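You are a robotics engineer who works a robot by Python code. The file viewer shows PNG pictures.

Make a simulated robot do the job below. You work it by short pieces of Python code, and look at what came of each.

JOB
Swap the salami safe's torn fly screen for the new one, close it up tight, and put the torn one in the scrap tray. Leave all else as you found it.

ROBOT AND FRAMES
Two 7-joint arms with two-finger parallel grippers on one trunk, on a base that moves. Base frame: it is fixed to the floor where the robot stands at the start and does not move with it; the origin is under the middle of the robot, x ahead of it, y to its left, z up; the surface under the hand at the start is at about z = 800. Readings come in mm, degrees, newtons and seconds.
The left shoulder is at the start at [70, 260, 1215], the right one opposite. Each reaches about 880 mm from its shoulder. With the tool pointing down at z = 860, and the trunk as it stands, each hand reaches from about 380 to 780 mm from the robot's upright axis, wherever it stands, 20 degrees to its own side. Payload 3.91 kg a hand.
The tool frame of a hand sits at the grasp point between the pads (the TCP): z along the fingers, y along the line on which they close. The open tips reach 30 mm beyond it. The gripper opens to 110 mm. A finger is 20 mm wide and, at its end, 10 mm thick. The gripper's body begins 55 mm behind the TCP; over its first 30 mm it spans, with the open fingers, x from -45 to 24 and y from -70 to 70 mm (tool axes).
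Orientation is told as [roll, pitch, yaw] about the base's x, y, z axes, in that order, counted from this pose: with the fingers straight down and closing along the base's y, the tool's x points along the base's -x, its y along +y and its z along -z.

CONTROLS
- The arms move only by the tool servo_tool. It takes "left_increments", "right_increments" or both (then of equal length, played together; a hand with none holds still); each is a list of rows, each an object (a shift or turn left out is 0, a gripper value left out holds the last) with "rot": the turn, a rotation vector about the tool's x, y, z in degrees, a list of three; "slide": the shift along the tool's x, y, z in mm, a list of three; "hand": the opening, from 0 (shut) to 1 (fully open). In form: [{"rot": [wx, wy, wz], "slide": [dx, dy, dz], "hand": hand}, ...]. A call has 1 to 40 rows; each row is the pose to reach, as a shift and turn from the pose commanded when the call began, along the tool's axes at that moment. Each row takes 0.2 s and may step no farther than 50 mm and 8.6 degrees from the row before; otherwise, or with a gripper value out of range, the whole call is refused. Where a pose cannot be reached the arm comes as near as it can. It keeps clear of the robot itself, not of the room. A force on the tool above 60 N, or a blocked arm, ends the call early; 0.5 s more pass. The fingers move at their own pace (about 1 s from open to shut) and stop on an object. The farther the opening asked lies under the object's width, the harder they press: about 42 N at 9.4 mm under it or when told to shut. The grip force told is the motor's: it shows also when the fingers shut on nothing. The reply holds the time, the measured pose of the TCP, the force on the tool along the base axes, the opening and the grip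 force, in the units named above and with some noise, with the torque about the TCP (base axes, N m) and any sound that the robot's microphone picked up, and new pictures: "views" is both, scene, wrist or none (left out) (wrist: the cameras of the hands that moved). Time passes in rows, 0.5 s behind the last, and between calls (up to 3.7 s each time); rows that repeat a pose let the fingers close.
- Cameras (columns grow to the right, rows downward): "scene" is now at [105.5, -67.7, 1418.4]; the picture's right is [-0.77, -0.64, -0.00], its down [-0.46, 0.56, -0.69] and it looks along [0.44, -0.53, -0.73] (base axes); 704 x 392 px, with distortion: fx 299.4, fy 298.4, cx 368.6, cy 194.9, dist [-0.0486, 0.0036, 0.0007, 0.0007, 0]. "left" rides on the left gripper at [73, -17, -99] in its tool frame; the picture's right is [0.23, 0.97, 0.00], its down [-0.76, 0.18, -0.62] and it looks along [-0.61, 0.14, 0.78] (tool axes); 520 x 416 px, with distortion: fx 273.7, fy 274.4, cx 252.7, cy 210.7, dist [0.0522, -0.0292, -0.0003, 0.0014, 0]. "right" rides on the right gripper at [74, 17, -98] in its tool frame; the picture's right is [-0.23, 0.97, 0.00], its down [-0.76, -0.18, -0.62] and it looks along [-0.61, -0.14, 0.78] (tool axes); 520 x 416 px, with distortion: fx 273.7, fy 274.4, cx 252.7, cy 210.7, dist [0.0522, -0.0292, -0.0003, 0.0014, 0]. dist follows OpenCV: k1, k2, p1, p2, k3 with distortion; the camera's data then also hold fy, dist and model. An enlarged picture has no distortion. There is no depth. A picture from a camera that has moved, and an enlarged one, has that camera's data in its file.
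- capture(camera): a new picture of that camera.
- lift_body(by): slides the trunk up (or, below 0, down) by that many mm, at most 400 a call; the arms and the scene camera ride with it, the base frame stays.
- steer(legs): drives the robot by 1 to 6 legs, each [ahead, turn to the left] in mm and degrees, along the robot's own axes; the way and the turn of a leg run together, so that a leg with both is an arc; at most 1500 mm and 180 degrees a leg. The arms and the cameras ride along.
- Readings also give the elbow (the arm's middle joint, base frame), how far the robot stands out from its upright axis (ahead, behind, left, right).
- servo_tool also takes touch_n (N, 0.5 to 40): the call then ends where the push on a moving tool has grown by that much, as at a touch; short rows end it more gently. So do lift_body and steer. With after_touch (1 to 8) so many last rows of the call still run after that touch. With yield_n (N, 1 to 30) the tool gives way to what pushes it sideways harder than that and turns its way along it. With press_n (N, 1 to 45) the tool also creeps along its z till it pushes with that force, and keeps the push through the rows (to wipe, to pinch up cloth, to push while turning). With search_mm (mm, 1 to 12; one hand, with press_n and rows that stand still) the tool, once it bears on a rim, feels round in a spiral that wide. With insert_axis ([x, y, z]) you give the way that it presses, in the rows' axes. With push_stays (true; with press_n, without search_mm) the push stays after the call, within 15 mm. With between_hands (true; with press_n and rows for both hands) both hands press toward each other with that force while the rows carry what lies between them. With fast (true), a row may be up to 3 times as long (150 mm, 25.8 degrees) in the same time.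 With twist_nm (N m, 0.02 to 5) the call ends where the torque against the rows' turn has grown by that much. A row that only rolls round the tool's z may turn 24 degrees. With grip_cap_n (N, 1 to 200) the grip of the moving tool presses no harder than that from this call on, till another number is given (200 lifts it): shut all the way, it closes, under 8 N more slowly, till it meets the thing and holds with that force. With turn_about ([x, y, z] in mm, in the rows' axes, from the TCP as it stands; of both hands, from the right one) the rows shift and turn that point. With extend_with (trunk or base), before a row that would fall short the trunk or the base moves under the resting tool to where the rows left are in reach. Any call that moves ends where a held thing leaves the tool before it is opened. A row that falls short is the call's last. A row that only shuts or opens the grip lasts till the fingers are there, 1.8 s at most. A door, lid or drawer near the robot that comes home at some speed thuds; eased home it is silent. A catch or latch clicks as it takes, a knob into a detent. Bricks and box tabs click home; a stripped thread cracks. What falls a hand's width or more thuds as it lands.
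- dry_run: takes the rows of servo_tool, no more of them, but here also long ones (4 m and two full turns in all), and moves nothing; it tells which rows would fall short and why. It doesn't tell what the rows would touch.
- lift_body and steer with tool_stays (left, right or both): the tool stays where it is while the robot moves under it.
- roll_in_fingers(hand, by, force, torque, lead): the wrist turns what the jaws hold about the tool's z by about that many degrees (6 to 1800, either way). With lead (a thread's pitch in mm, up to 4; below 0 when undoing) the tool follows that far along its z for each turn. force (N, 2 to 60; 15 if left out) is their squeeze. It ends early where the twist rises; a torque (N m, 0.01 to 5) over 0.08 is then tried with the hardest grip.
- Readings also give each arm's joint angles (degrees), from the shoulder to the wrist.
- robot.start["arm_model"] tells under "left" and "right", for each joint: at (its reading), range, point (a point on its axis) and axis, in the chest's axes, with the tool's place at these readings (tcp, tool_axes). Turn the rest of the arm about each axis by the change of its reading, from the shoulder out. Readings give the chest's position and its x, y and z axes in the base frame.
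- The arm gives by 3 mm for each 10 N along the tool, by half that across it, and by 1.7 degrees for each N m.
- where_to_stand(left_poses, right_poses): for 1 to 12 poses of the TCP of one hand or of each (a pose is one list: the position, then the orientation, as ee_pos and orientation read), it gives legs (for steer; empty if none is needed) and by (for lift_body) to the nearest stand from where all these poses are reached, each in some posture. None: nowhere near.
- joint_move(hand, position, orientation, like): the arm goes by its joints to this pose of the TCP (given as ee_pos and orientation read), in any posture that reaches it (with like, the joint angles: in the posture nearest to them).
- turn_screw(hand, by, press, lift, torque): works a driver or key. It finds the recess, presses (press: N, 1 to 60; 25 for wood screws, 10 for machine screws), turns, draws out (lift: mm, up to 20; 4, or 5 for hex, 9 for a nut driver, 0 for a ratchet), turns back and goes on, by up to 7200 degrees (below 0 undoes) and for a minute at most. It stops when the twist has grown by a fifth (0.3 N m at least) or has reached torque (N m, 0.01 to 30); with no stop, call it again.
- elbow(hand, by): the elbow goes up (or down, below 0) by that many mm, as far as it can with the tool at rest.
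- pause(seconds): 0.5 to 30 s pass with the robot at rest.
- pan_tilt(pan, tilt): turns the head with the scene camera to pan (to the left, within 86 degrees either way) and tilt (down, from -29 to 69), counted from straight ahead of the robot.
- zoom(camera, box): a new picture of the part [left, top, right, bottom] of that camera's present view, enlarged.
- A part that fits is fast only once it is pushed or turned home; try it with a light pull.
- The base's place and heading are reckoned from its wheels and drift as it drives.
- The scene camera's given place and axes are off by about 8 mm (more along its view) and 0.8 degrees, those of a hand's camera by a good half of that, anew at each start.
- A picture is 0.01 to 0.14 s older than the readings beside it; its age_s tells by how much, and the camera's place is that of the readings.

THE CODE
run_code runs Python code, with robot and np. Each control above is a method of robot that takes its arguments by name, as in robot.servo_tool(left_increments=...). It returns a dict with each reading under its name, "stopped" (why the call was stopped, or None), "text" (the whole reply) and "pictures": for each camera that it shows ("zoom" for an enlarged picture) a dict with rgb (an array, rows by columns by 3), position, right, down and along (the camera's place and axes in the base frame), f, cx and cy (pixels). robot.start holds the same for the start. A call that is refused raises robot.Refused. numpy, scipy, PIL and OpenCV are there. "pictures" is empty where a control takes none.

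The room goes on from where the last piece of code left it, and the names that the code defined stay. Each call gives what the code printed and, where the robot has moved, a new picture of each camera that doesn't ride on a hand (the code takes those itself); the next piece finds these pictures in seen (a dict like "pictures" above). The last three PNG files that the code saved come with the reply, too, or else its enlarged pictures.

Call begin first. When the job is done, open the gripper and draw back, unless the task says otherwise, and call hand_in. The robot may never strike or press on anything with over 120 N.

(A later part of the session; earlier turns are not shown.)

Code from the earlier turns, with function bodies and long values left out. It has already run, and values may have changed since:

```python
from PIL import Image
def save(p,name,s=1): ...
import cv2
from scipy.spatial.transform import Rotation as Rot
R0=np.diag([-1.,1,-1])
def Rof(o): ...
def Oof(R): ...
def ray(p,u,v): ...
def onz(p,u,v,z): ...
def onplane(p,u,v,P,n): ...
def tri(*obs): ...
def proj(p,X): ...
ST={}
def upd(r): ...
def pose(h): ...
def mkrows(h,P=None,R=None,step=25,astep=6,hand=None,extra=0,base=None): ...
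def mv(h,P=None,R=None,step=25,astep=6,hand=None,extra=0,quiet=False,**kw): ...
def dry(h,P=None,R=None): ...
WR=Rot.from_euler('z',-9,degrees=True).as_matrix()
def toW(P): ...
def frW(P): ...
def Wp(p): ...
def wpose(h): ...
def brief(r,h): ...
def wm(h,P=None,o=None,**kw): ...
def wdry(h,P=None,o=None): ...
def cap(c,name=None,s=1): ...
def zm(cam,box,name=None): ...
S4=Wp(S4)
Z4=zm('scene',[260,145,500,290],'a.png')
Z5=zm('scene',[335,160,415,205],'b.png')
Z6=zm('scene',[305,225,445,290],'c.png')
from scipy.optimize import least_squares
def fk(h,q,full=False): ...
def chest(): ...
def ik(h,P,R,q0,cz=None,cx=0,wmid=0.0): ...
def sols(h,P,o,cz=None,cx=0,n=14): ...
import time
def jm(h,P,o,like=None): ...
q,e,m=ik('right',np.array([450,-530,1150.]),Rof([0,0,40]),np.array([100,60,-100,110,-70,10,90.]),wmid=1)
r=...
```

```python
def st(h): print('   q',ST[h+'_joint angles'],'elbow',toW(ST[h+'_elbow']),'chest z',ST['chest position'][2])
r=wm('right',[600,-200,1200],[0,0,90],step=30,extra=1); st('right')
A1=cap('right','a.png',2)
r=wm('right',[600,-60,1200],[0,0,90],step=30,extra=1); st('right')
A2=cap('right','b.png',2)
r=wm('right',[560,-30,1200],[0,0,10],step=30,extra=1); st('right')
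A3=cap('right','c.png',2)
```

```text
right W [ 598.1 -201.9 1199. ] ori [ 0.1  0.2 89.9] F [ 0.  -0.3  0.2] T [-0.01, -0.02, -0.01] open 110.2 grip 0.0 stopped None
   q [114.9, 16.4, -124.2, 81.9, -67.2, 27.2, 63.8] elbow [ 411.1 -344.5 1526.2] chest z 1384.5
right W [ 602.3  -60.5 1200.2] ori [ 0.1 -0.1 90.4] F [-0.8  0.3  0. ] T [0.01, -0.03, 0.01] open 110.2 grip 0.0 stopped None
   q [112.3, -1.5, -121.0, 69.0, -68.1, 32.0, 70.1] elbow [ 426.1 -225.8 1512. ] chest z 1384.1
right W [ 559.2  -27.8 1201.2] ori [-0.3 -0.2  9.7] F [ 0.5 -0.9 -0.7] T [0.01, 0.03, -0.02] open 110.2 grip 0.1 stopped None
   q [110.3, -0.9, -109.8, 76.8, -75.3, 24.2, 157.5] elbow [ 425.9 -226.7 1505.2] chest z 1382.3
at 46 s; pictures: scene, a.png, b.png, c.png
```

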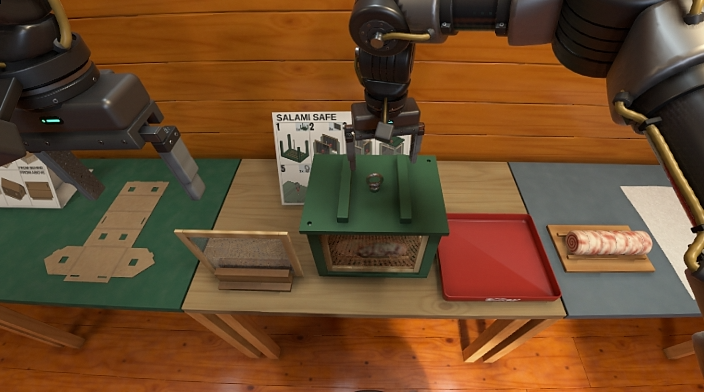

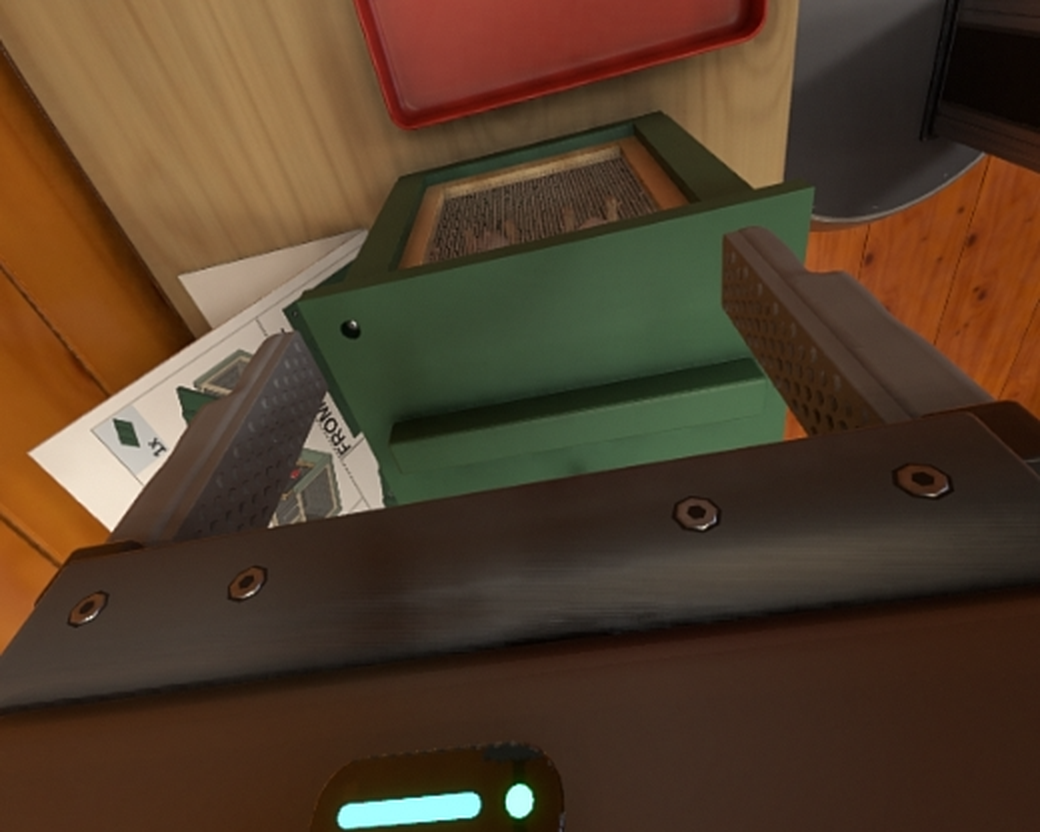

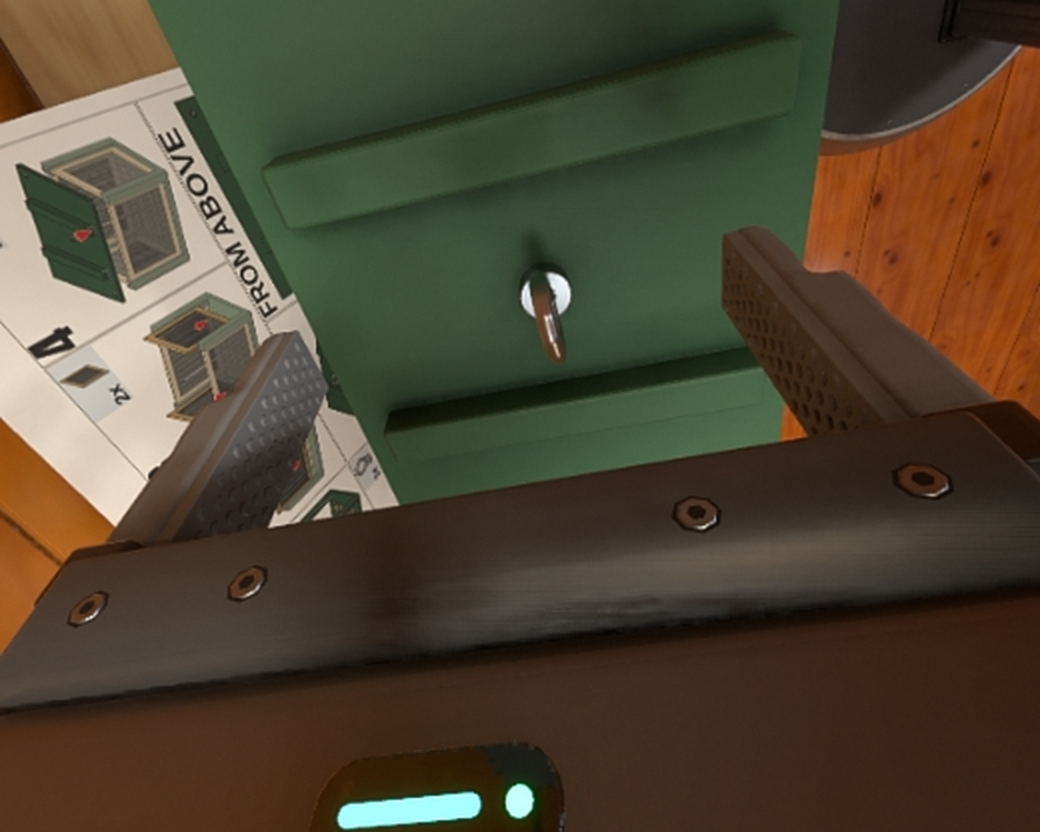

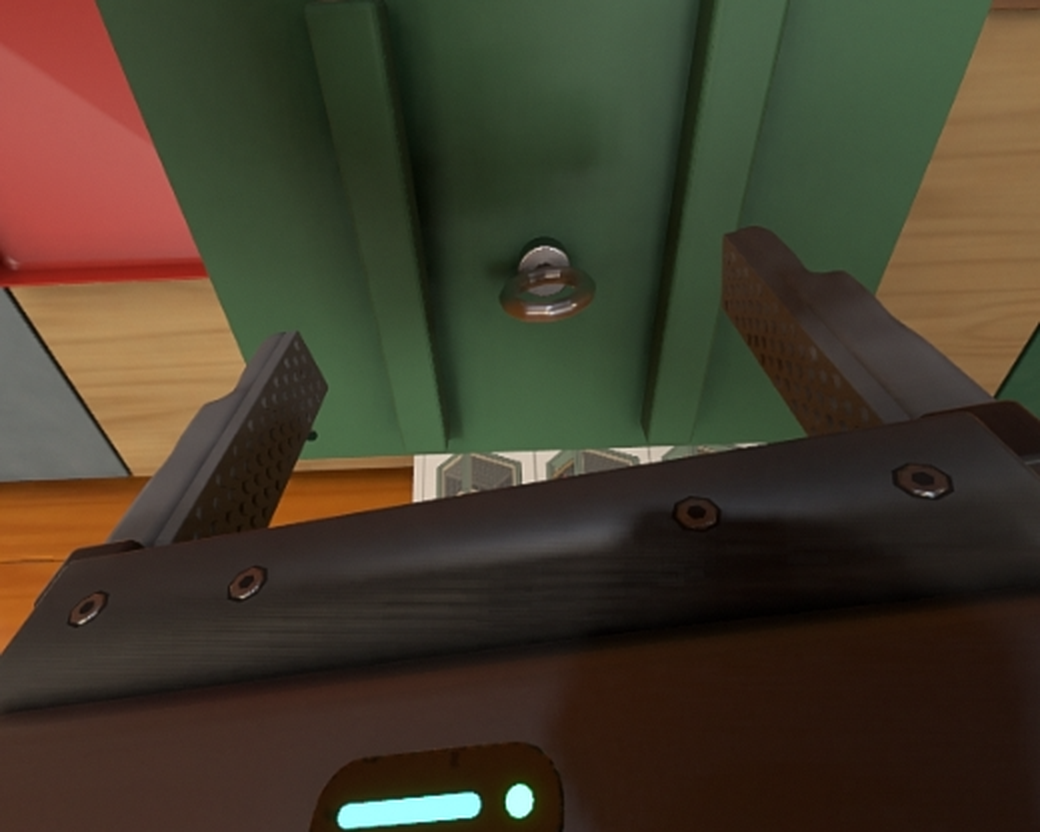

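```python
def h2(p,u,v): return (p,(u+.5)/2-.5,(v+.5)/2-.5)
print('collar top',tri(h2(A2,545,296),h2(A3,545,270),(Z5,346,230)))
print('collar top',tri(h2(A2,545,296),h2(A3,545,270)))
print('ring top',tri(h2(A2,556,352),h2(A3,548,310)),tri(h2(A2,556,352),h2(A3,548,310),(Z5,347,133)))
print('hole BR',tri(h2(A1,351,329),h2(A3,312,436)),tri(h2(A1,351,329),h2(A3,312,436),(Z4,481,44)))
print('roof FR',tri(h2(A1,814,187),(Z4,535,238)))
print('R batten front-right top',tri(h2(A1,768,375),h2(A2,800,40)), 'back-right',tri(h2(A1,390,445),h2(A2,263,172)))
ZA3=zm('right',[230,100,320,180],'a.png')
r=wm('right',[690,-60,1200],[0,0,45],step=30,extra=1); st('right')
A4=cap('right','b.png',2)
```

```text
collar top (array([ 591.7,  -15.9, 1059.8]), array([3.1, 5.3, 4.4]))
collar top (array([ 592.9,  -12.4, 1046. ]), array([0.2, 0.2]))
ring top (array([ 589.9,  -12.4, 1096.2]), array([2., 2.])) (array([ 589.3,  -14.8, 1102.6]), array([1.8, 4.1, 2.7]))
hole BR (array([ 693.1, -156.4, 1039.6]), array([0.8, 0.8])) (array([ 692.7, -157.2, 1044.8]), array([2.8, 3.5, 4.9]))
roof FR (array([ 471.1, -175.1, 1048.7]), array([3.8, 3.8]))
R batten front-right top (array([ 488.4,  -94.9, 1062.8]), array([0.8, 0.8])) back-right (array([ 688.7,  -98.7, 1068.8]), array([1.1, 1.1]))
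right W [ 678.2  -57.7 1199.2] ori [ 0.2 -0.4 42.3] F [0.4 0.2 0.3] T [0.03, 0.0, 0.0] open 110.2 grip 0.0 stopped None
   >> right hand out of reach, approached as far as the arm can: row 6 (row 6: joint 3 at its end (1 is at the shoulder); short by 13.0 mm and 3.0 degrees)
   q [106.4, -16.6, -146.8, 33.9, -60.9, 58.8, 106.2] elbow [ 416.9 -140.3 1458.1] chest z 1384.2
at 48 s; pictures: scene, a.png, b.png
```

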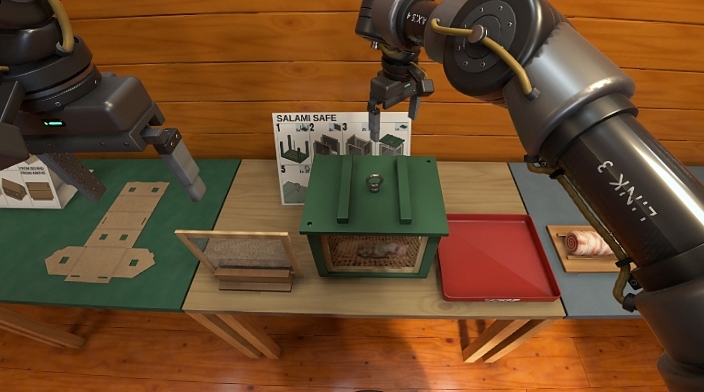

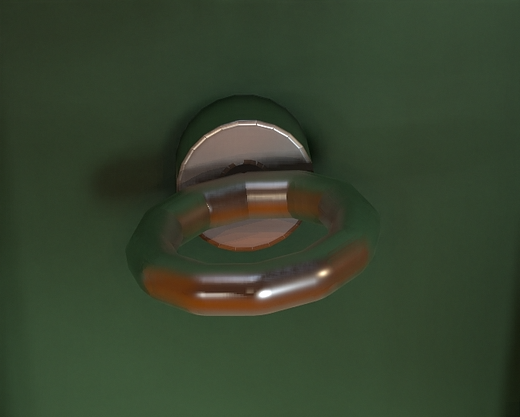

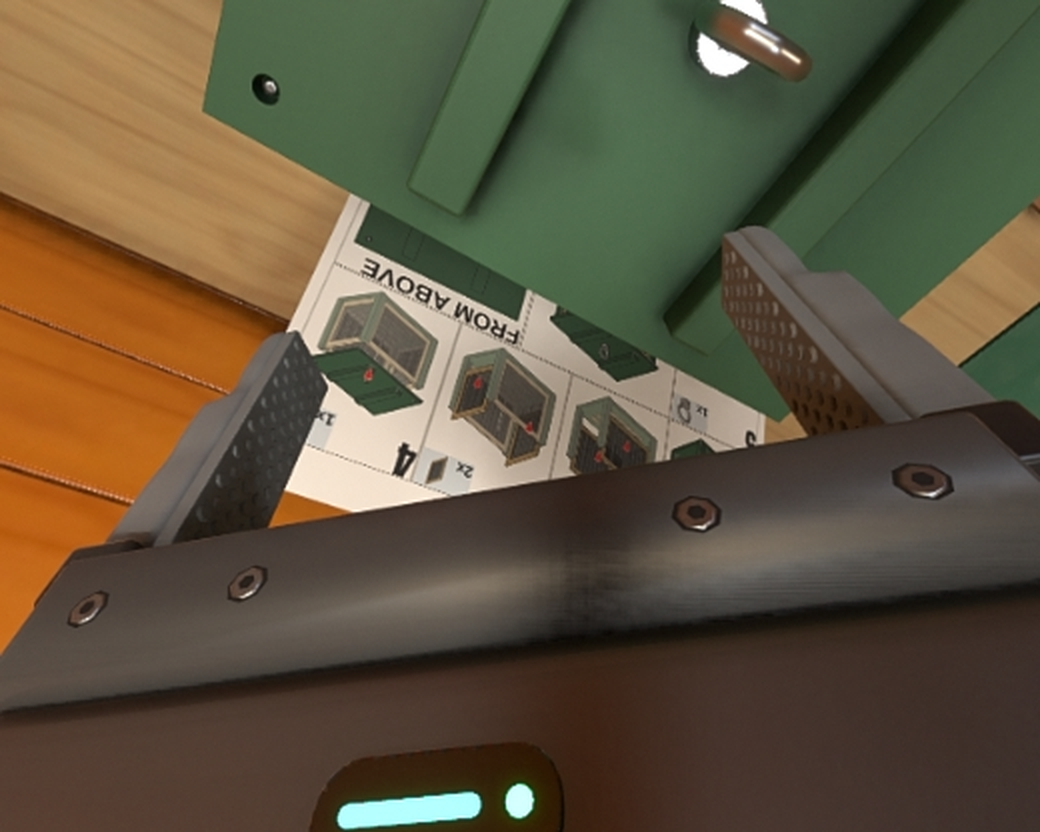

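```python
VW={'right':[],'left':[],'scene':[]}
def view(h):
    r=upd(robot.pause(seconds=0.5))
    p=cap(h); VW[h].append(p); return p
for P,o in[([600,-60,1210],[0,0,45]),([580,-60,1200],[0,0,130]),([560,-100,1210],[0,0,180]),([560,-140,1220],[15,0,130]),([560,-160,1220],[20,0,80]),([520,-160,1220],[0,-20,45]),([520,-60,1230],[0,-20,20]),([500,-20,1230],[0,12,20]),([520,-20,1230],[-15,0,60]),([560,-250,1200],[0,0,90])]:
    r=wm('right',P,o,step=30,astep=7,extra=1); view('right')
st('right')
def sheet(ps,name,n=4):
    ims=[p['rgb'] for p in ps]
    while len(ims)%n: ims.append(np.zeros_like(ims[0]))
    im=np.vstack([np.hstack(ims[i:i+n]) for i in range(0,len(ims),n)])
    Image.fromarray(im).resize((int(im.shape[1]*.7),int(im.shape[0]*.7))).save(name)
sheet(VW['right'],'a.png')
```

```text
right W [ 599.3  -60.9 1207.5] ori [-0.2  0.2 45. ] F [-0.5 -0.4 -0.5] T [-0.0, 0.03, -0.01] open 110.2 grip 0.1 stopped None
right W [ 577.5  -60.3 1200.7] ori [  0.1  -0.1 130.1] F [ 0.2 -0.1  0.3] T [0.02, 0.01, -0.02] open 110.2 grip 0.1 stopped None
right W [ 559.8  -98.5 1210.1] ori [  -0.1    0.1 -179.9] F [-0.5 -1.  -0.9] T [-0.01, 0.03, 0.01] open 110.2 grip 0.1 stopped None
right W [ 560.1 -141.8 1221.5] ori [ 15.   -0.1 129.8] F [ 0.7 -0.4 -0.5] T [0.02, 0.04, -0.03] open 110.2 grip 0.0 stopped None
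right W [ 561.3 -159.9 1218.7] ori [20.3  0.  80.2] F [-0.7  0.9  0.3] T [-0.03, 0.04, 0.0] open 110.2 grip 0.1 stopped None
right W [ 520.5 -158.3 1220.7] ori [ -0.  -20.   44.9] F [-0.2  0.8  0.7] T [-0.01, -0.0, -0.01] open 110.2 grip 0.1 stopped None
right W [ 518.7  -63.6 1228.5] ori [ -0.1 -20.3  19.8] F [0.2 0.1 0. ] T [0.0, -0.01, 0.0] open 110.2 grip 0.0 stopped None
right W [ 501.3  -19.  1231.6] ori [ 0.1 11.8 20. ] F [-0.6  0.4 -1.2] T [0.01, 0.0, -0.01] open 110.2 grip 0.0 stopped None
right W [ 520.5  -18.7 1228.8] ori [-14.8   0.1  60.1] F [ 0.9 -0.6  0.4] T [0.01, 0.02, -0.02] open 110.2 grip 0.0 stopped None
right W [ 560.6 -249.  1201.6] ori [ 0.2  0.1 90.2] F [-0.1 -0.5  0.8] T [0.02, 0.01, 0.0] open 110.2 grip 0.1 stopped None
   q [119.5, 25.3, -127.0, 95.2, -64.5, 24.4, 66.5] elbow [ 381.5 -404.1 1542.1] chest z 1384.2
at 74 s; pictures: scene, a.png
```

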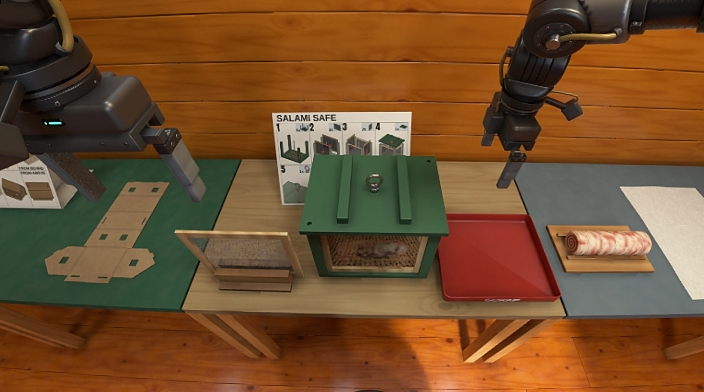

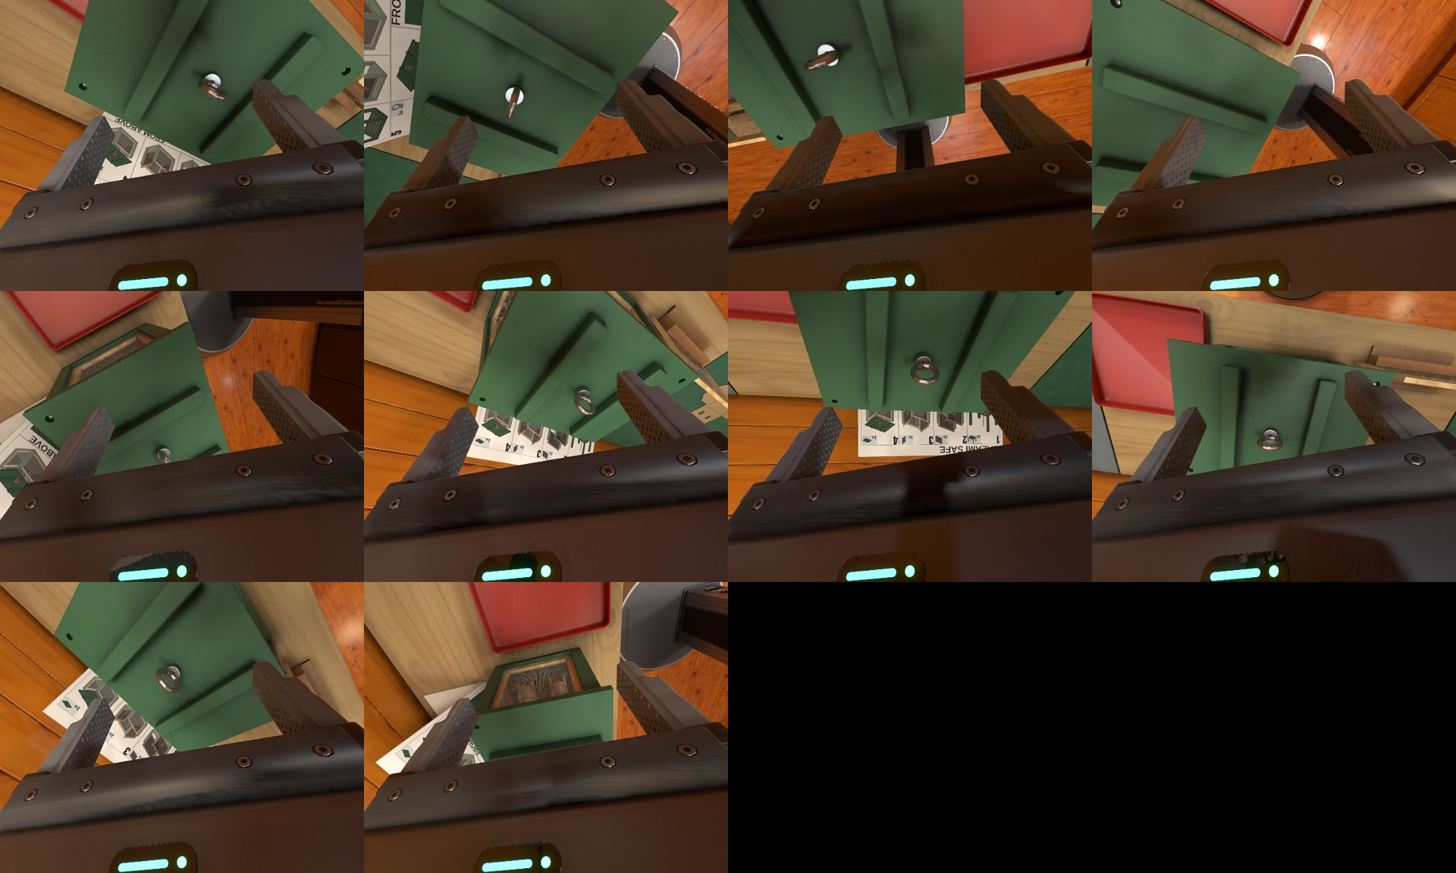

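```python
r=wm('right',[500,-430,1220],[0,0,90],step=30,extra=1); st('right')
r=wm('left',[480,260,1260],[0,0,90],step=30,extra=1); st('left')
r=wm('left',[540,200,1220],[0,0,180],step=30,extra=1); st('left'); view('left')
for P,o in[([580,30,1210],[0,0,180]),([560,40,1210],[0,0,135]),([560,40,1230],[0,-15,200]),([580,40,1210],[0,0,230]),([580,80,1200],[0,0,270]),([560,140,1220],[-20,0,270]),([530,120,1220],[15,0,315]),([510,20,1230],[0,-15,335]),([500,20,1220],[0,10,335]),([540,200,1220],[0,0,270])]:
    r=wm('left',P,o,step=30,astep=7,extra=1); view('left')
st('left')
sheet(VW['left'],'a.png')
```

```text
right W [ 499.6 -427.7 1221.4] ori [ 0.2  0.  90.2] F [-1.3 -0.5 -0.3] T [0.0, -0.02, -0.01] open 110.2 grip 0.0 stopped None
   q [128.4, 49.3, -132.1, 101.7, -74.4, 21.3, 46.1] elbow [ 289.8 -535.2 1529.9] chest z 1382.9
left W [ 479.4  261.1 1259.4] ori [ 0.1 -0.1 90.2] F [ 0.4  0.1 -0.7] T [0.04, -0.01, 0.0] open 109.9 grip 0.0 stopped None
   q [129.1, 34.0, -121.4, 114.1, -70.1, 25.9, -104.1] elbow [ 332.1  446.1 1576.3] chest z 1383.1
left W [ 539.9  197.7 1220.4] ori [ -0.2  -0.2 179.7] F [-0.4 -0.9 -0.5] T [0.01, 0.03, 0.02] open 109.9 grip 0.2 stopped None
   q [118.7, 23.0, -118.1, 98.7, -70.3, 23.7, -17.0] elbow [ 391.8  381.5 1540.2] chest z 1382.2
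left W [ 581.7   32.  1210.2] ori [   0.5    0.2 -179.7] F [ 0.9  0.3 -0.1] T [0.0, 0.0, 0.02] open 109.9 grip 0.0 stopped None
left W [ 559.5   40.7 1209.2] ori [ -0.2   0.  134.8] F [-0.3 -1.   1.2] T [-0.02, -0.0, 0.0] open 109.9 grip 0.0 stopped None
left W [ 560.2   40.8 1230.8] ori [  -0.1  -14.8 -160.1] F [-0.4  0.5  0.5] T [0.02, 0.0, 0.0] open 109.9 grip 0.0 stopped None
left W [ 579.6   39.1 1209.8] ori [  -0.2   -0.3 -129.8] F [-1.  -0.6 -0.2] T [0.01, 0.01, -0.02] open 109.9 grip 0.1 stopped None
left W [ 581.5   80.1 1201.9] ori [  0.3   0.  -89.9] F [-0.9 -0.  -0.7] T [0.04, -0.03, 0.04] open 109.9 grip 0.1 stopped None
left W [ 556.8  140.3 1219.2] ori [-19.7   0.  -90.1] F [ 0.5 -0.5 -0.3] T [-0.0, 0.02, 0.03] open 109.9 grip 0.1 stopped None
left W [ 530.9  118.6 1219. ] ori [ 14.7  -0.1 -45. ] F [ 0.8  0.6 -0.2] T [0.0, 0.0, 0.01] open 109.9 grip 0.1 stopped None
left W [ 510.5   21.8 1229.2] ori [  0.1 -14.7 -24.8] F [0.5 0.9 0. ] T [-0.02, 0.02, -0.03] open 109.9 grip 0.0 stopped None
left W [ 499.7   19.1 1220.7] ori [ -0.    9.7 -24.9] F [-0.5  0.   0.2] T [-0.02, -0.01, 0.02] open 109.9 grip 0.1 stopped None
left W [ 539.7  200.4 1220.3] ori [  0.1   0.  -90.2] F [ 0.4 -0.6  0. ] T [0.03, 0.02, -0.02] open 109.9 grip 0.0 stopped None
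   q [123.2, 21.4, -126.7, 100.4, -61.5, 26.0, 75.6] elbow [ 381.8  372.3 1561.9] chest z 1382.8
at 108 s; pictures: scene, a.png
```

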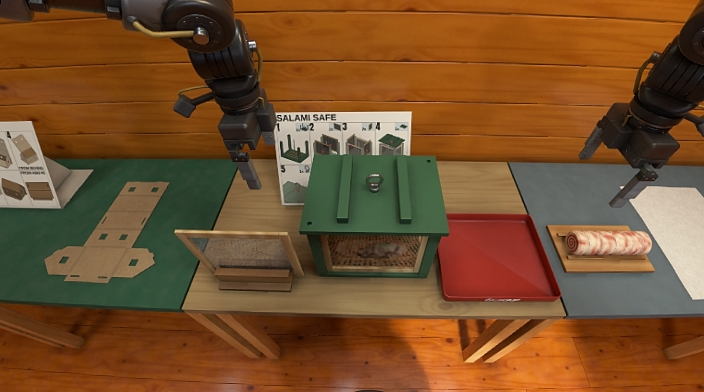

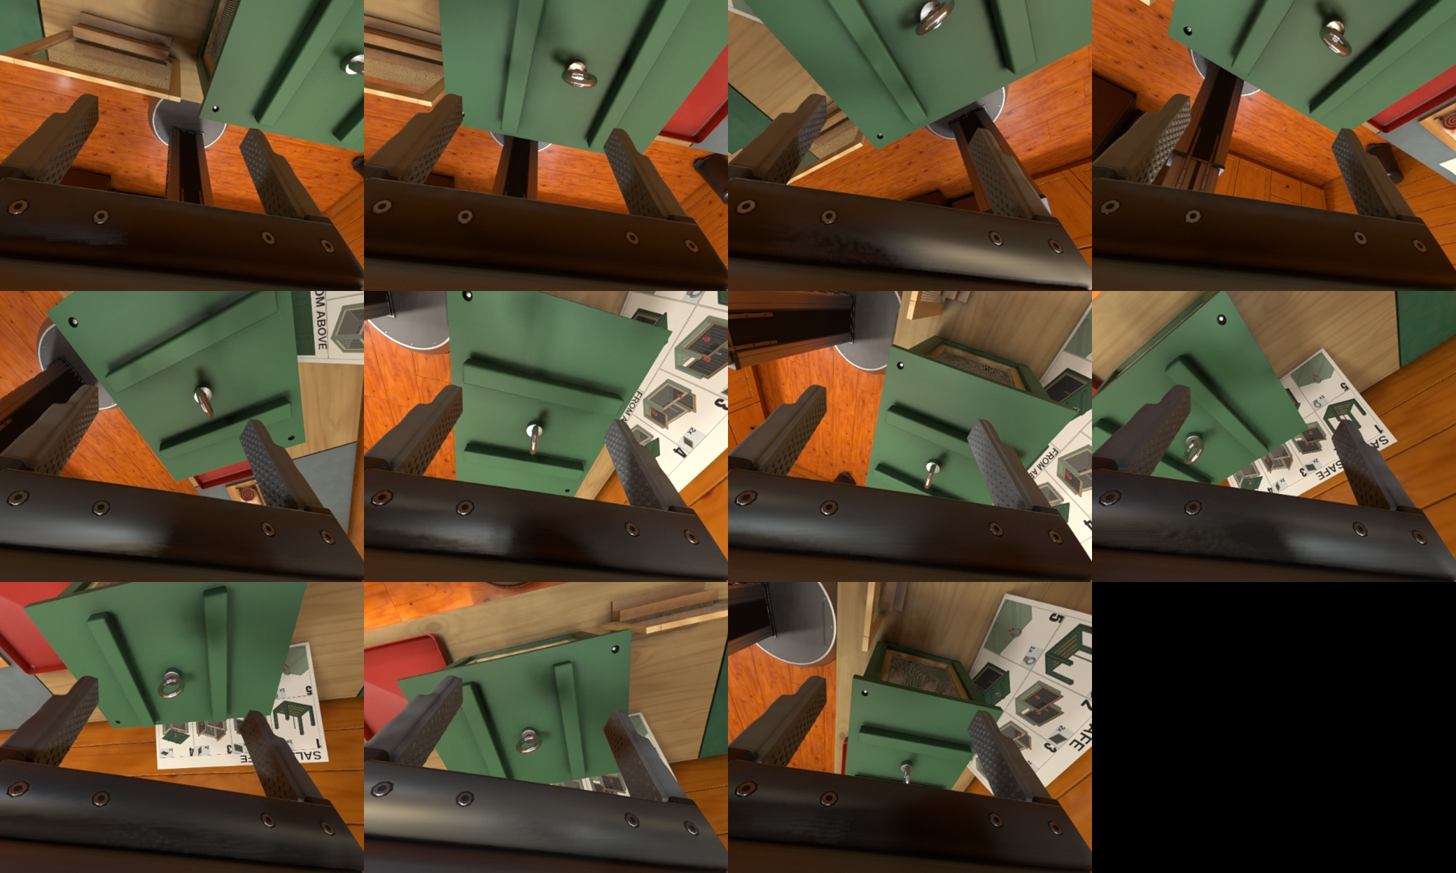

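```python
import pickle
ALL=[('right',p) for p in [A1,A2,A3,A4]+VW['right']]+[('left',p) for p in VW['left']]+[('scene',S4)]
def gmask(h):
    m=np.full((416,520),255,np.uint8)
    if h=='right':
        cv2.fillPoly(m,[np.array([(0,285),(45,262),(92,195),(140,158),(170,190),(148,258),(400,212),(352,155),(352,108),(390,105),(440,135),(500,193),(520,195),(520,416),(0,416)],np.int32)],0)
    else:
        cv2.fillPoly(m,[np.array([(0,205),(70,155),(120,127),(148,140),(140,180),(85,258),(385,292),(335,210),(348,175),(380,185),(440,255),(490,305),(520,320),(520,416),(0,416)],np.int32)],0)
    return m
def hole(p,X,rad=16):
    u,v=proj(p,X)[0]; H,Wd=p['rgb'].shape[:2]
    if not(8<u<Wd-8 and 8<v<H-8): return None
    im=p['rgb'].astype(float); x0,y0=int(max(0,u-rad)),int(max(0,v-rad)); c=im[y0:int(v+rad),x0:int(u+rad)]
    c=cv2.resize(c,None,fx=6,fy=6,interpolation=cv2.INTER_CUBIC); g=c[...,1]; med=np.median(g)
    m=((g<0.62*med)).astype(np.uint8)
    cs,_=cv2.findContours(m,cv2.RETR_EXTERNAL,cv2.CHAIN_APPROX_NONE); best=None
    for k in cs:
        hl=cv2.convexHull(k); a=cv2.contourArea(hl)/36; M=cv2.moments(hl)
        if a<8 or a>260 or k.min()<=0 or k[:,0,0].max()>=m.shape[1]-1 or k[:,0,1].max()>=m.shape[0]-1: continue
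        cu,cvv=(M['m10']/M['m00']+.5)/6-.5+x0,(M['m01']/M['m00']+.5)/6-.5+y0
        d=np.hypot(cu-u,cvv-v)
        if best is None or d<best[2]: best=(cu,cvv,d,a)
    return best
HO=[np.array([693,-156,1041.]),np.array([490,128,1041.])]
obs=[];crops=[]
for i,(h,p) in enumerate(ALL):
    for j,X in enumerate(HO):
        if h=='scene': continue
        b=hole(p,X)
        if b and gmask(h)[int(b[1]),int(b[0])]:
            obs.append((i,j,b[0],b[1]))
            M=np.array([[5,0,60-5*b[0]],[0,5,60-5*b[1]]]); c=cv2.warpAffine(p['rgb'],M,(120,120),flags=cv2.INTER_CUBIC)
            cv2.drawMarker(c,(60,60),(255,0,0),cv2.MARKER_CROSS,8); cv2.putText(c,f'{i},{j}',(2,14),0,.5,(255,255,0)); crops.append(c)
while len(crops)%8: crops.append(crops[0]*0)
Image.fromarray(np.vstack([np.hstack(crops[i:i+8]) for i in range(0,len(crops),8)])).save('a.png')
for j in(0,1): print(tri(*[(ALL[i][1],u,v) for i,jj,u,v in obs if jj==j]))
sift=cv2.SIFT_create(contrastThreshold=0.02)
KP=[]
for h,p in ALL:
    g=cv2.cvtColor(p['rgb'],cv2.COLOR_RGB2GRAY)
    k,d=sift.detectAndCompute(g,gmask(h) if h!='scene' else None); KP.append((np.array([x.pt for x in k])-0.25,d))
print([len(k) for k,d in KP])
```

```text
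(array([ 689. , -158.4, 1049.3]), array([2.3, 2.9, 2.8, 1.1, 3.2, 5. , 2.2, 4.9, 8.1]))
(array([ 492.1,  127.2, 1049.1]), array([3.9, 8.7, 5.7, 2.9, 4.9, 4.3, 2.1, 1.8, 4.3]))
[209, 277, 89, 294, 164, 249, 132, 179, 238, 300, 220, 153, 224, 211, 314, 268, 270, 362, 344, 436, 453, 385, 327, 240, 515, 748]
at 108 s; pictures: a.png
```

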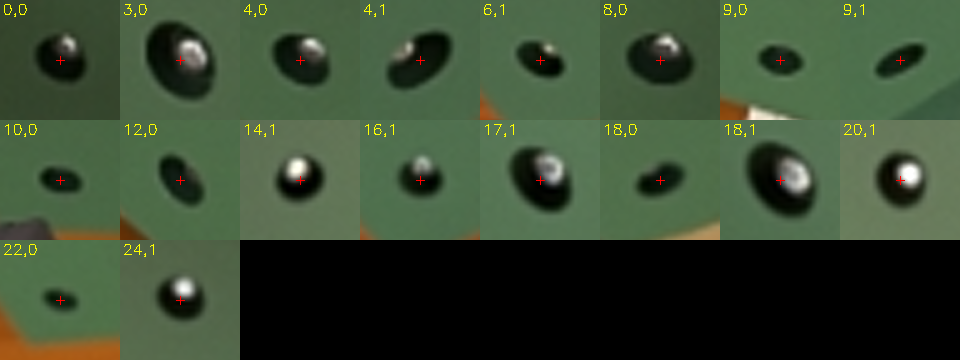

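```python
from scipy.sparse import lil_matrix
def nrm(p,uv):
    K=np.array([[p['f'],0,p['cx']],[0,p.get('fy',p['f']),p['cy']],[0,0,1]])
    return cv2.undistortPointsIter(np.array(uv,float).reshape(-1,1,2),K,np.array(p.get('dist',np.zeros(5)),float),None,None,(3,50,1e-9))[:,0]
def camR(p):
    R=np.stack([p['right'],p['down'],p['along']],1); U,_,V=np.linalg.svd(R); return U@V
bf=cv2.BFMatcher(); par={}
def find(a):
    while par.setdefault(a,a)!=a: a=par[a]
    return a
for i in range(len(ALL)):
    for j in range(i+1,len(ALL)):
        for m,n in bf.knnMatch(KP[i][1],KP[j][1],k=2):
            if m.distance<0.72*n.distance:
                o=[(ALL[i][1],*KP[i][0][m.queryIdx]),(ALL[j][1],*KP[j][0][m.trainIdx])]
                try: X,e=tri(*o)
                except: continue
                dd=[(X-q[0]['position'])@q[0]['along'] for q in o]
                if min(dd)>120 and X[2]>-150 and X[0]<1100 and e.max()<3+0.01*max(dd) and np.hypot(X[0],X[1])>380: par[find((i,m.queryIdx))]=find((j,m.trainIdx))
tr={}
for a in list(par): tr.setdefault(find(a),[]).append(a)
OB=[(i,j,u,v,2.) for i,j,u,v in obs]; PT=[tri(*[(ALL[i][1],u,v) for i,jj,u,v in obs if jj==j])[0] for j in(0,1)]
for t in tr.values():
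    if len({a[0] for a in t})<len(t) or len(t)<2: continue
    X,e=tri(*[(ALL[i][1],*KP[i][0][k]) for i,k in t])
    if e.max()>25: continue
    for i,k in t: OB.append((i,len(PT),*KP[i][0][k],1.))
    PT.append(X)
print(len(PT),len(OB))
CI={'right':0,'left':1,'scene':2}
def ba(OB,PT,ALL):
    nv=len(ALL); vi=np.array([o[0] for o in OB]); pi=np.array([o[1] for o in OB]); w=np.array([o[4] for o in OB])
    xy=np.array([nrm(ALL[o[0]][1],o[2:4])[0] for o in OB]); ci=np.array([CI[h] for h,p in ALL])
    Rs=np.array([camR(p) for h,p in ALL]); Ps=np.array([p['position'] for h,p in ALL])
    def f(x):
        m=x[:18].reshape(3,6); dv=x[18:18+6*nv].reshape(nv,6); X=x[18+6*nv:].reshape(-1,3)
        t=m[ci]+dv; R=Rs@Rot.from_rotvec(t[:,3:],degrees=True).as_matrix(); P=Ps+np.einsum('nij,nj->ni',Rs,t[:,:3])
        c=np.einsum('nji,nj->ni',R[vi],X[pi]-P[vi])
        return np.r_[((c[:,:2]/c[:,2:]-xy)*274/0.5*w[:,None]).ravel(),(m/np.array([5,5,5,.6,.6,.6])).ravel(),(dv/np.array([.4,.4,.4,.08,.08,.08])).ravel()]
    x0=np.r_[np.zeros(18+6*nv),np.array(PT).ravel()]; n=len(OB)
    S=lil_matrix((2*n+18+6*nv,len(x0)),dtype=int)
    for k in range(n):
        for a in(6*ci[vi[k]],18+6*vi[k]): S[2*k:2*k+2,a:a+6]=1
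        a=18+6*nv+3*pi[k]; S[2*k:2*k+2,a:a+3]=1
    for k in range(18+6*nv): S[2*n+k,k]=1
    s=least_squares(f,x0,jac_sparsity=S,loss='soft_l1',f_scale=1.5,x_scale='jac',max_nfev=80)
    return s.x[:18].reshape(3,6),s.x[18:18+6*nv].reshape(nv,6),s.x[18+6*nv:].reshape(-1,3),np.linalg.norm(s.fun[:2*n].reshape(-1,2),axis=1)*.5/w
t=time.time(); M,DV,X,E=ba(OB,PT,ALL); print(time.time()-t,np.percentile(E,[50,75,90])); print(M.round(2).tolist(),X[:2])
bad={OB[k][1] for k in range(len(OB)) if E[k]>1.2 and OB[k][1]>1}; keep=[j for j in range(len(PT)) if j not in bad]; mp={j:k for k,j in enumerate(keep)}
OB2=[(o[0],mp[o[1]],*o[2:]) for o in OB if o[1] in mp]
M,DV,X2,E=ba(OB2,X[keep],ALL); print(len(OB2),np.percentile(E,[50,75,90]).round(2).tolist()); print(M.round(2).tolist(),X2[:2],DV.std(0).round(2).tolist(),E[:len(obs)].round(2).tolist())
```

```text
634 1749
3.497455358505249 [0.2 0.5 1.3]
[[0.02, 5.75, -1.15, -0.55, 0.05, 0.12], [2.11, -3.75, 1.08, -0.16, -0.2, -0.07], [14.12, 0.5, -4.4, -0.04, -0.98, -0.47]] [[ 691.8 -154.5 1053.6]
 [ 494.8  128.8 1053.7]]
1417 [0.16, 0.3, 0.51]
[[-0.01, 6.74, -0.66, -0.42, 0.03, 0.17], [2.07, -3.57, 1.68, -0.14, -0.2, -0.02], [0.51, 1.18, -6.46, -0.03, -0.2, -0.21]] [[ 691.7 -154.  1054.1]
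 [ 495.1  128.5 1053.8]] [0.36, 0.24, 0.27, 0.05, 0.05, 0.04] [0.29, 0.28, 0.12, 0.21, 0.03, 0.06, 0.2, 0.11, 0.24, 0.3, 0.36, 0.13, 0.26, 0.21, 0.08, 0.12, 0.06, 0.21]
at 108 s; pictures: none, as the robot has not moved
```

```python
MC={h:M[CI[h]].copy() for h in CI}
def fix(p,h,d=None):
    t=MC[h]+(0 if d is None else d); R=camR(p); q=dict(p)
    q['position']=p['position']+R@t[:3]; R2=R@Rot.from_rotvec(t[3:],degrees=True).as_matrix()
    q['right'],q['down'],q['along']=R2.T; return q
FX=[fix(p,h,DV[i]) for i,(h,p) in enumerate(ALL)]
def cap(c,name=None,s=1):
    p=fix(Wp(robot.capture(camera=c)['pictures'][c]),c)
    if name: save(p,name,s)
    return p
def zm(cam,box,name=None):
    z=fix(Wp(robot.zoom(camera=cam,box=[int(round(b)) for b in box])['pictures']['zoom']),cam)
    if name: save(z,name)
    return z
def ortho(p,C,e1,e2,w,hh,s=3,grid=10,lab=50):
    # picture right=e1, picture down=e2, centred on C
    C=np.array(C,float);e1=np.array(e1,float);e2=np.array(e2,float)
    a=(np.arange(int(w*s))+.5)/s-w/2; b=(np.arange(int(hh*s))+.5)/s-hh/2; A,B=np.meshgrid(a,b)
    X=C+A[...,None]*e1+B[...,None]*e2; D=X-p['position']
    zc=D@p['along']; x=(D@p['right'])/zc; y=(D@p['down'])/zc
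    k=np.array(p.get('dist',np.zeros(5))); r2=x*x+y*y; f=1+k[0]*r2+k[1]*r2*r2
    xd=x*f+2*k[2]*x*y+k[3]*(r2+2*x*x); yd=y*f+k[2]*(r2+2*y*y)+2*k[3]*x*y
    u=xd*p['f']+p['cx']; v=yd*p.get('fy',p['f'])+p['cy']; u[(zc<=0)|(r2>2.2)]=-99
    im=cv2.remap(p['rgb'],u.astype('f4'),v.astype('f4'),cv2.INTER_CUBIC); ov=im.copy()
    if grid:
        for e,L,hor in((e1,w,1),(e2,hh,0)):
            c0=C@e
            for g in np.arange(np.ceil((c0-L/2)/grid)*grid,c0+L/2,grid):
                t=int(round((g-c0+L/2)*s-.5)); big=abs(g/lab-round(g/lab))<1e-6; col=(255,255,0) if big else (255,255,255)
                cv2.line(ov,(t,0) if hor else (0,t),(t,im.shape[0]) if hor else (im.shape[1],t),col,1)
                if big: cv2.putText(im,'%d'%round(g*np.sign(e[np.argmax(abs(e))])),(t+2,12) if hor else (2,t-2),0,.45,(255,255,0)); cv2.putText(ov,'%d'%round(g*np.sign(e[np.argmax(abs(e))])),(t+2,12) if hor else (2,t-2),0,.45,(255,255,0))
        im=cv2.addWeighted(im,.75,ov,.25,0)
    return im
def top(p,C,w,hh,**k): return ortho(p,C,[0,-1,0],[-1,0,0],w,hh,**k)
def front(p,C,w,hh,**k): return ortho(p,C,[0,-1,0],[0,0,-1],w,hh,**k)
def show(name,*ims,n=None):
    ims=list(ims); n=n or len(ims); H=max(i.shape[0] for i in ims); Wd=max(i.shape[1] for i in ims)
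    ims=[np.pad(i,((0,H-i.shape[0]),(0,Wd-i.shape[1]),(0,0))) for i in ims]
    while len(ims)%n: ims.append(ims[0]*0)
    Image.fromarray(np.vstack([np.hstack(ims[i:i+n]) for i in range(0,len(ims),n)])).save(name)
show('a.png',*[top(FX[i],[593,-13,1054],360,280,s=2) for i in(4,18,11,23)],n=2)
Z4f=fix(Z4,'scene',DV[-1]);Z5f=fix(Z5,'scene',DV[-1]);Z6f=fix(Z6,'scene',DV[-1])
show('b.png',front(Z5f,[593.4,-13,1085],80,80,s=6,grid=5,lab=10),front(FX[10],[593.4,-13,1085],80,80,s=6,grid=5,lab=10),front(FX[22],[593.4,-13,1085],80,80,s=6,grid=5,lab=10))
print('collar top',tri(h2(FX[1],545,296),h2(FX[2],545,270),(Z5f,346,230)))
print('ring top',tri(h2(FX[1],556,352),h2(FX[2],548,310),(Z5f,347,133)))
print('R batten front-right top',tri(h2(FX[0],768,375),h2(FX[1],800,40)), 'back-right',tri(h2(FX[0],390,445),h2(FX[1],263,172)))
print([onz(Z4f,u,v,1054) for u,v in[(136,232),(535,238),(501,30),(176,28),(164,211),(481,44)]])
```

```text
collar top (array([ 593.6,  -13.1, 1063.8]), array([1. , 0.7, 1.5]))
ring top (array([ 590.8,  -12.4, 1107.6]), array([4. , 1.7, 3.4]))
R batten front-right top (array([ 490.7,  -88.6, 1069.5]), array([0.6, 0.6])) back-right (array([ 690.5,  -92.4, 1074.4]), array([0.4, 0.4]))
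[array([ 472.3,  145.8, 1054. ]), array([ 468.1, -170.2, 1054. ]), array([ 709.6, -177.5, 1054. ]), array([ 711.2,  143.3, 1054. ]), array([ 492.6,  126.2, 1054. ]), array([ 689.5, -155.3, 1054. ])]
at 108 s; pictures: a.png, b.png
```

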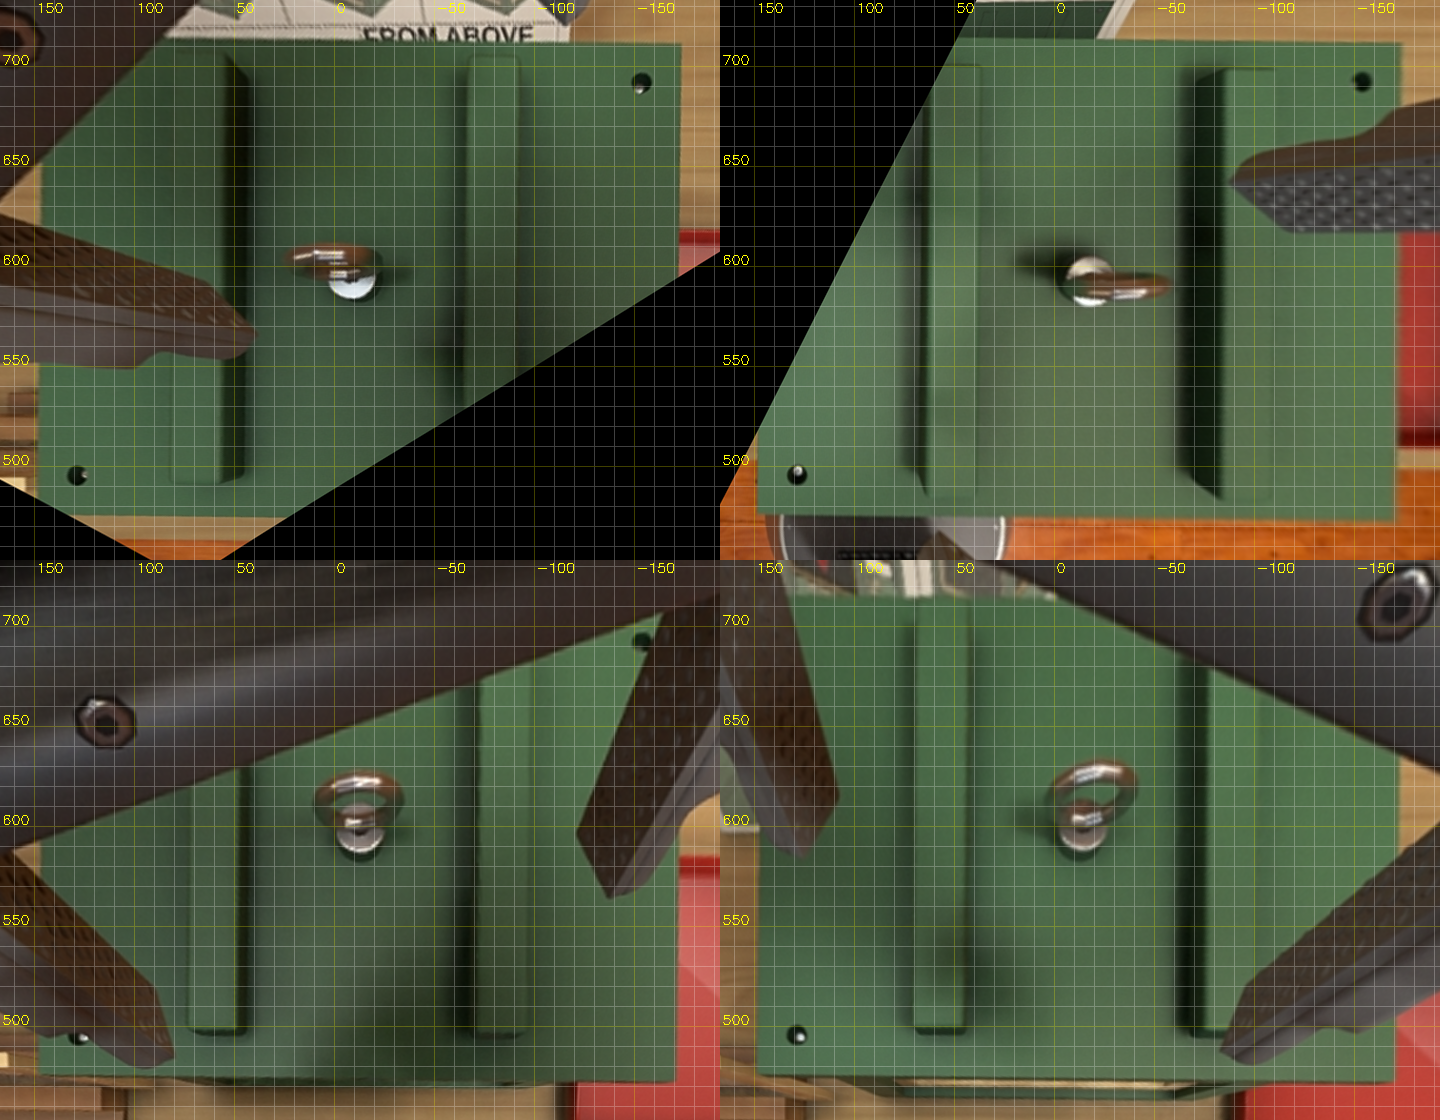

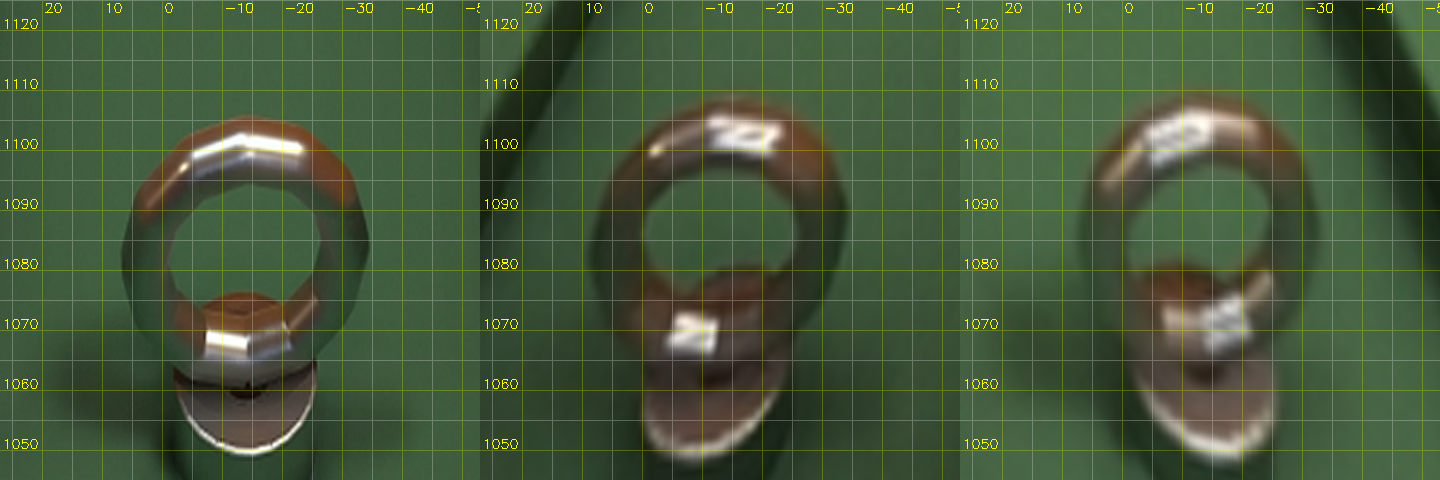

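```python
r=wm('left',[500,330,1240],[0,0,-90],step=30,extra=1)
def avg(h,n=4):
    Ps=[];Os=[];Fs=[];Ts=[]
    for i in range(n):
        r=upd(robot.pause(seconds=0.5)); p,R=wpose(h); Ps.append(p);Os.append(R);Fs.append(WR.T@np.array(r[h+'_ft_force']));Ts.append(WR.T@np.array(r[h+'_wrist_torque']))
    P=np.mean(Ps,0); R=Rot.from_matrix(np.array(Os)@R0.T).mean().as_matrix()@R0
    ST[h+'_ee_pos']=frW(P); ST[h+'_orientation']=Oof(WR@R)
    print(h,'avg',P.round(2).tolist(),Oof(R).round(2).tolist(),'sd',np.std(Ps,0).round(2).tolist(),'F',np.mean(Fs,0).round(2).tolist(),'T',np.mean(Ts,0).round(3).tolist(),'open',r[h+'_opening'])
    return P,R,np.mean(Fs,0),np.mean(Ts,0)
r=wm('right',[545,-13,1160],[0,0,94],step=30,extra=2,hand=0.0); st('right')
avg('right',6)
r=wm('right',[545,-13,1100],[0,0,94],step=20,extra=2)
avg('right',4)
r=wm('right',[545,-13,1074],[0,0,94],step=1,touch_n=2.5)
avg('right',4)
```

```text
left W [ 500.   329.7 1238.3] ori [ -0.3   0.4 -89.9] F [-0.3 -0.6  0.4] T [0.0, 0.0, 0.05] open 109.9 grip 0.2 stopped None
right W [ 546.2  -12.4 1160.8] ori [-0.2  0.1 93.6] F [-0.4 -0.6  0.3] T [0.01, 0.0, 0.0] open 0.0 grip 32.3 stopped None
   >> left_mean force: [0.23, -0.27, -0.11]
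   >> right_mean force: [0.23, 0.07, -0.19]
   q [109.9, -3.3, -116.5, 80.8, -65.7, 23.7, 80.9] elbow [ 428.9 -213.4 1497.4] chest z 1381.7
right avg [546.06, -12.6, 1160.8] [-0.2, 0.1, 93.6] sd [0.03, 0.14, 0.0] F [-0.14, 0.37, -0.45] T [0.004, -0.006, -0.007] open 0.0
right W [ 545.2  -13.9 1097.9] ori [-0.1  0.3 94.1] F [ 1.  -0.6  0.2] T [-0.03, -0.04, 0.0] open 0.0 grip 32.6 stopped None
   >> left_mean force: [0.09, 0.2, -0.43]
   >> right_mean force: [-0.02, 0.33, -0.01]
right avg [545.93, -13.77, 1098.92] [-0.2, 0.3, 94.1] sd [0.45, 0.06, 0.3] F [0.26, 0.12, -0.32] T [-0.002, -0.0, -0.015] open 0.0
right W [ 543.8  -12.7 1082.5] ori [-0.2  0.3 94.1] F [-0.8 -1.   0.2] T [0.0, -0.01, -0.02] open 0.0 grip 32.9 stopped stopped in row 18 (right hand): the force on the tool changed by as much as was asked; the commanded pose now lies on the row's line, as far along as the tool got
right avg [546.71, -12.63, 1084.6] [-0.2, 0.3, 94.1] sd [0.0, 0.0, 0.0] F [0.07, -0.42, 0.3] T [0.02, 0.016, -0.005] open 0.0
at 127 s; pictures: scene
```

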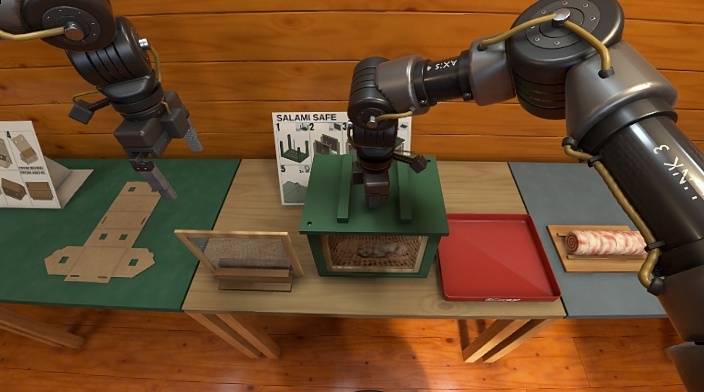

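```python
def brief(r,h):
    p=toW(r[h+'_ee_pos']); o=Oof(WR.T@Rof(r[h+'_orientation']))
    F=r.get(h+'_mean force',r[h+'_ft_force'])
    print('t%.0f'%r['clock'],h,'W',p,'ori',o,'F',WR.T@np.array(F),'T',[round(x,2) for x in (WR.T@np.array(r[h+'_wrist_torque'])).tolist()],'open',r[h+'_opening'],'grip',r[h+'_grip_force'],'stopped',r['stopped'])
    for ln in r['text'].split('\n'):
        k=ln.split(':')[0]
        if k not in r or any(w in ln.lower() for w in('sound','heard','short','microph')):
            if ln.strip() and ln!=r['stopped']: print('   >>',ln)
def settle(h,P,o,n=3,tol=0.4,**kw):
    for i in range(n):
        upd(robot.pause(seconds=0.5)); p,R=wpose(h); Rt=Rof(o) if np.ndim(o)==1 else o
        if np.linalg.norm(p-P)<tol and Rot.from_matrix(R@Rt.T).magnitude()<np.radians(.2): break
        wm(h,P,o,extra=1,quiet=True,**kw)
    brief(upd(robot.pause(seconds=0.5)),h)
r=wm('right',[545,-13,1155],[0,0,94],step=20)
r=wm('right',[593.5,-13,1155],[0,0,94],step=20,hand=0.4,extra=3)
settle('right',[593.5,-13,1155],[0,0,94])
B1=cap('right'); Zb=zm('right',[200,100,360,228],'a.png')
print(proj(Zb,[[593.5,-13,1065],[593.5,-13,1106]]))
show('b.png',top(Zb,[593.5,-13,1065],60,60,s=8,grid=5,lab=10),top(Zb,[593.5,-13,1102],60,60,s=8,grid=5,lab=10))
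```

```text
t128 right W [ 543.1  -14.5 1154.5] ori [ 0.3 -0.4 94.1] F [ 0.3 -0.7 -0.5] T [0.01, -0.03, -0.01] open 0.0 grip 32.4 stopped None
t129 right W [ 593.3  -10.4 1156.7] ori [-0.1  0.1 94. ] F [0.4 0.  0.1] T [0.0, 0.0, 0.0] open 44.4 grip 0.0 stopped None
t134 right W [ 591.5  -12.4 1154.2] ori [ 0.5 -0.5 94. ] F [-0.2  0.   0.1] T [-0.0, -0.04, -0.01] open 44.4 grip 0.0 stopped None
[[159.2  56.5]
 [159.  140.9]]
at 134 s; pictures: scene, a.png, b.png
```

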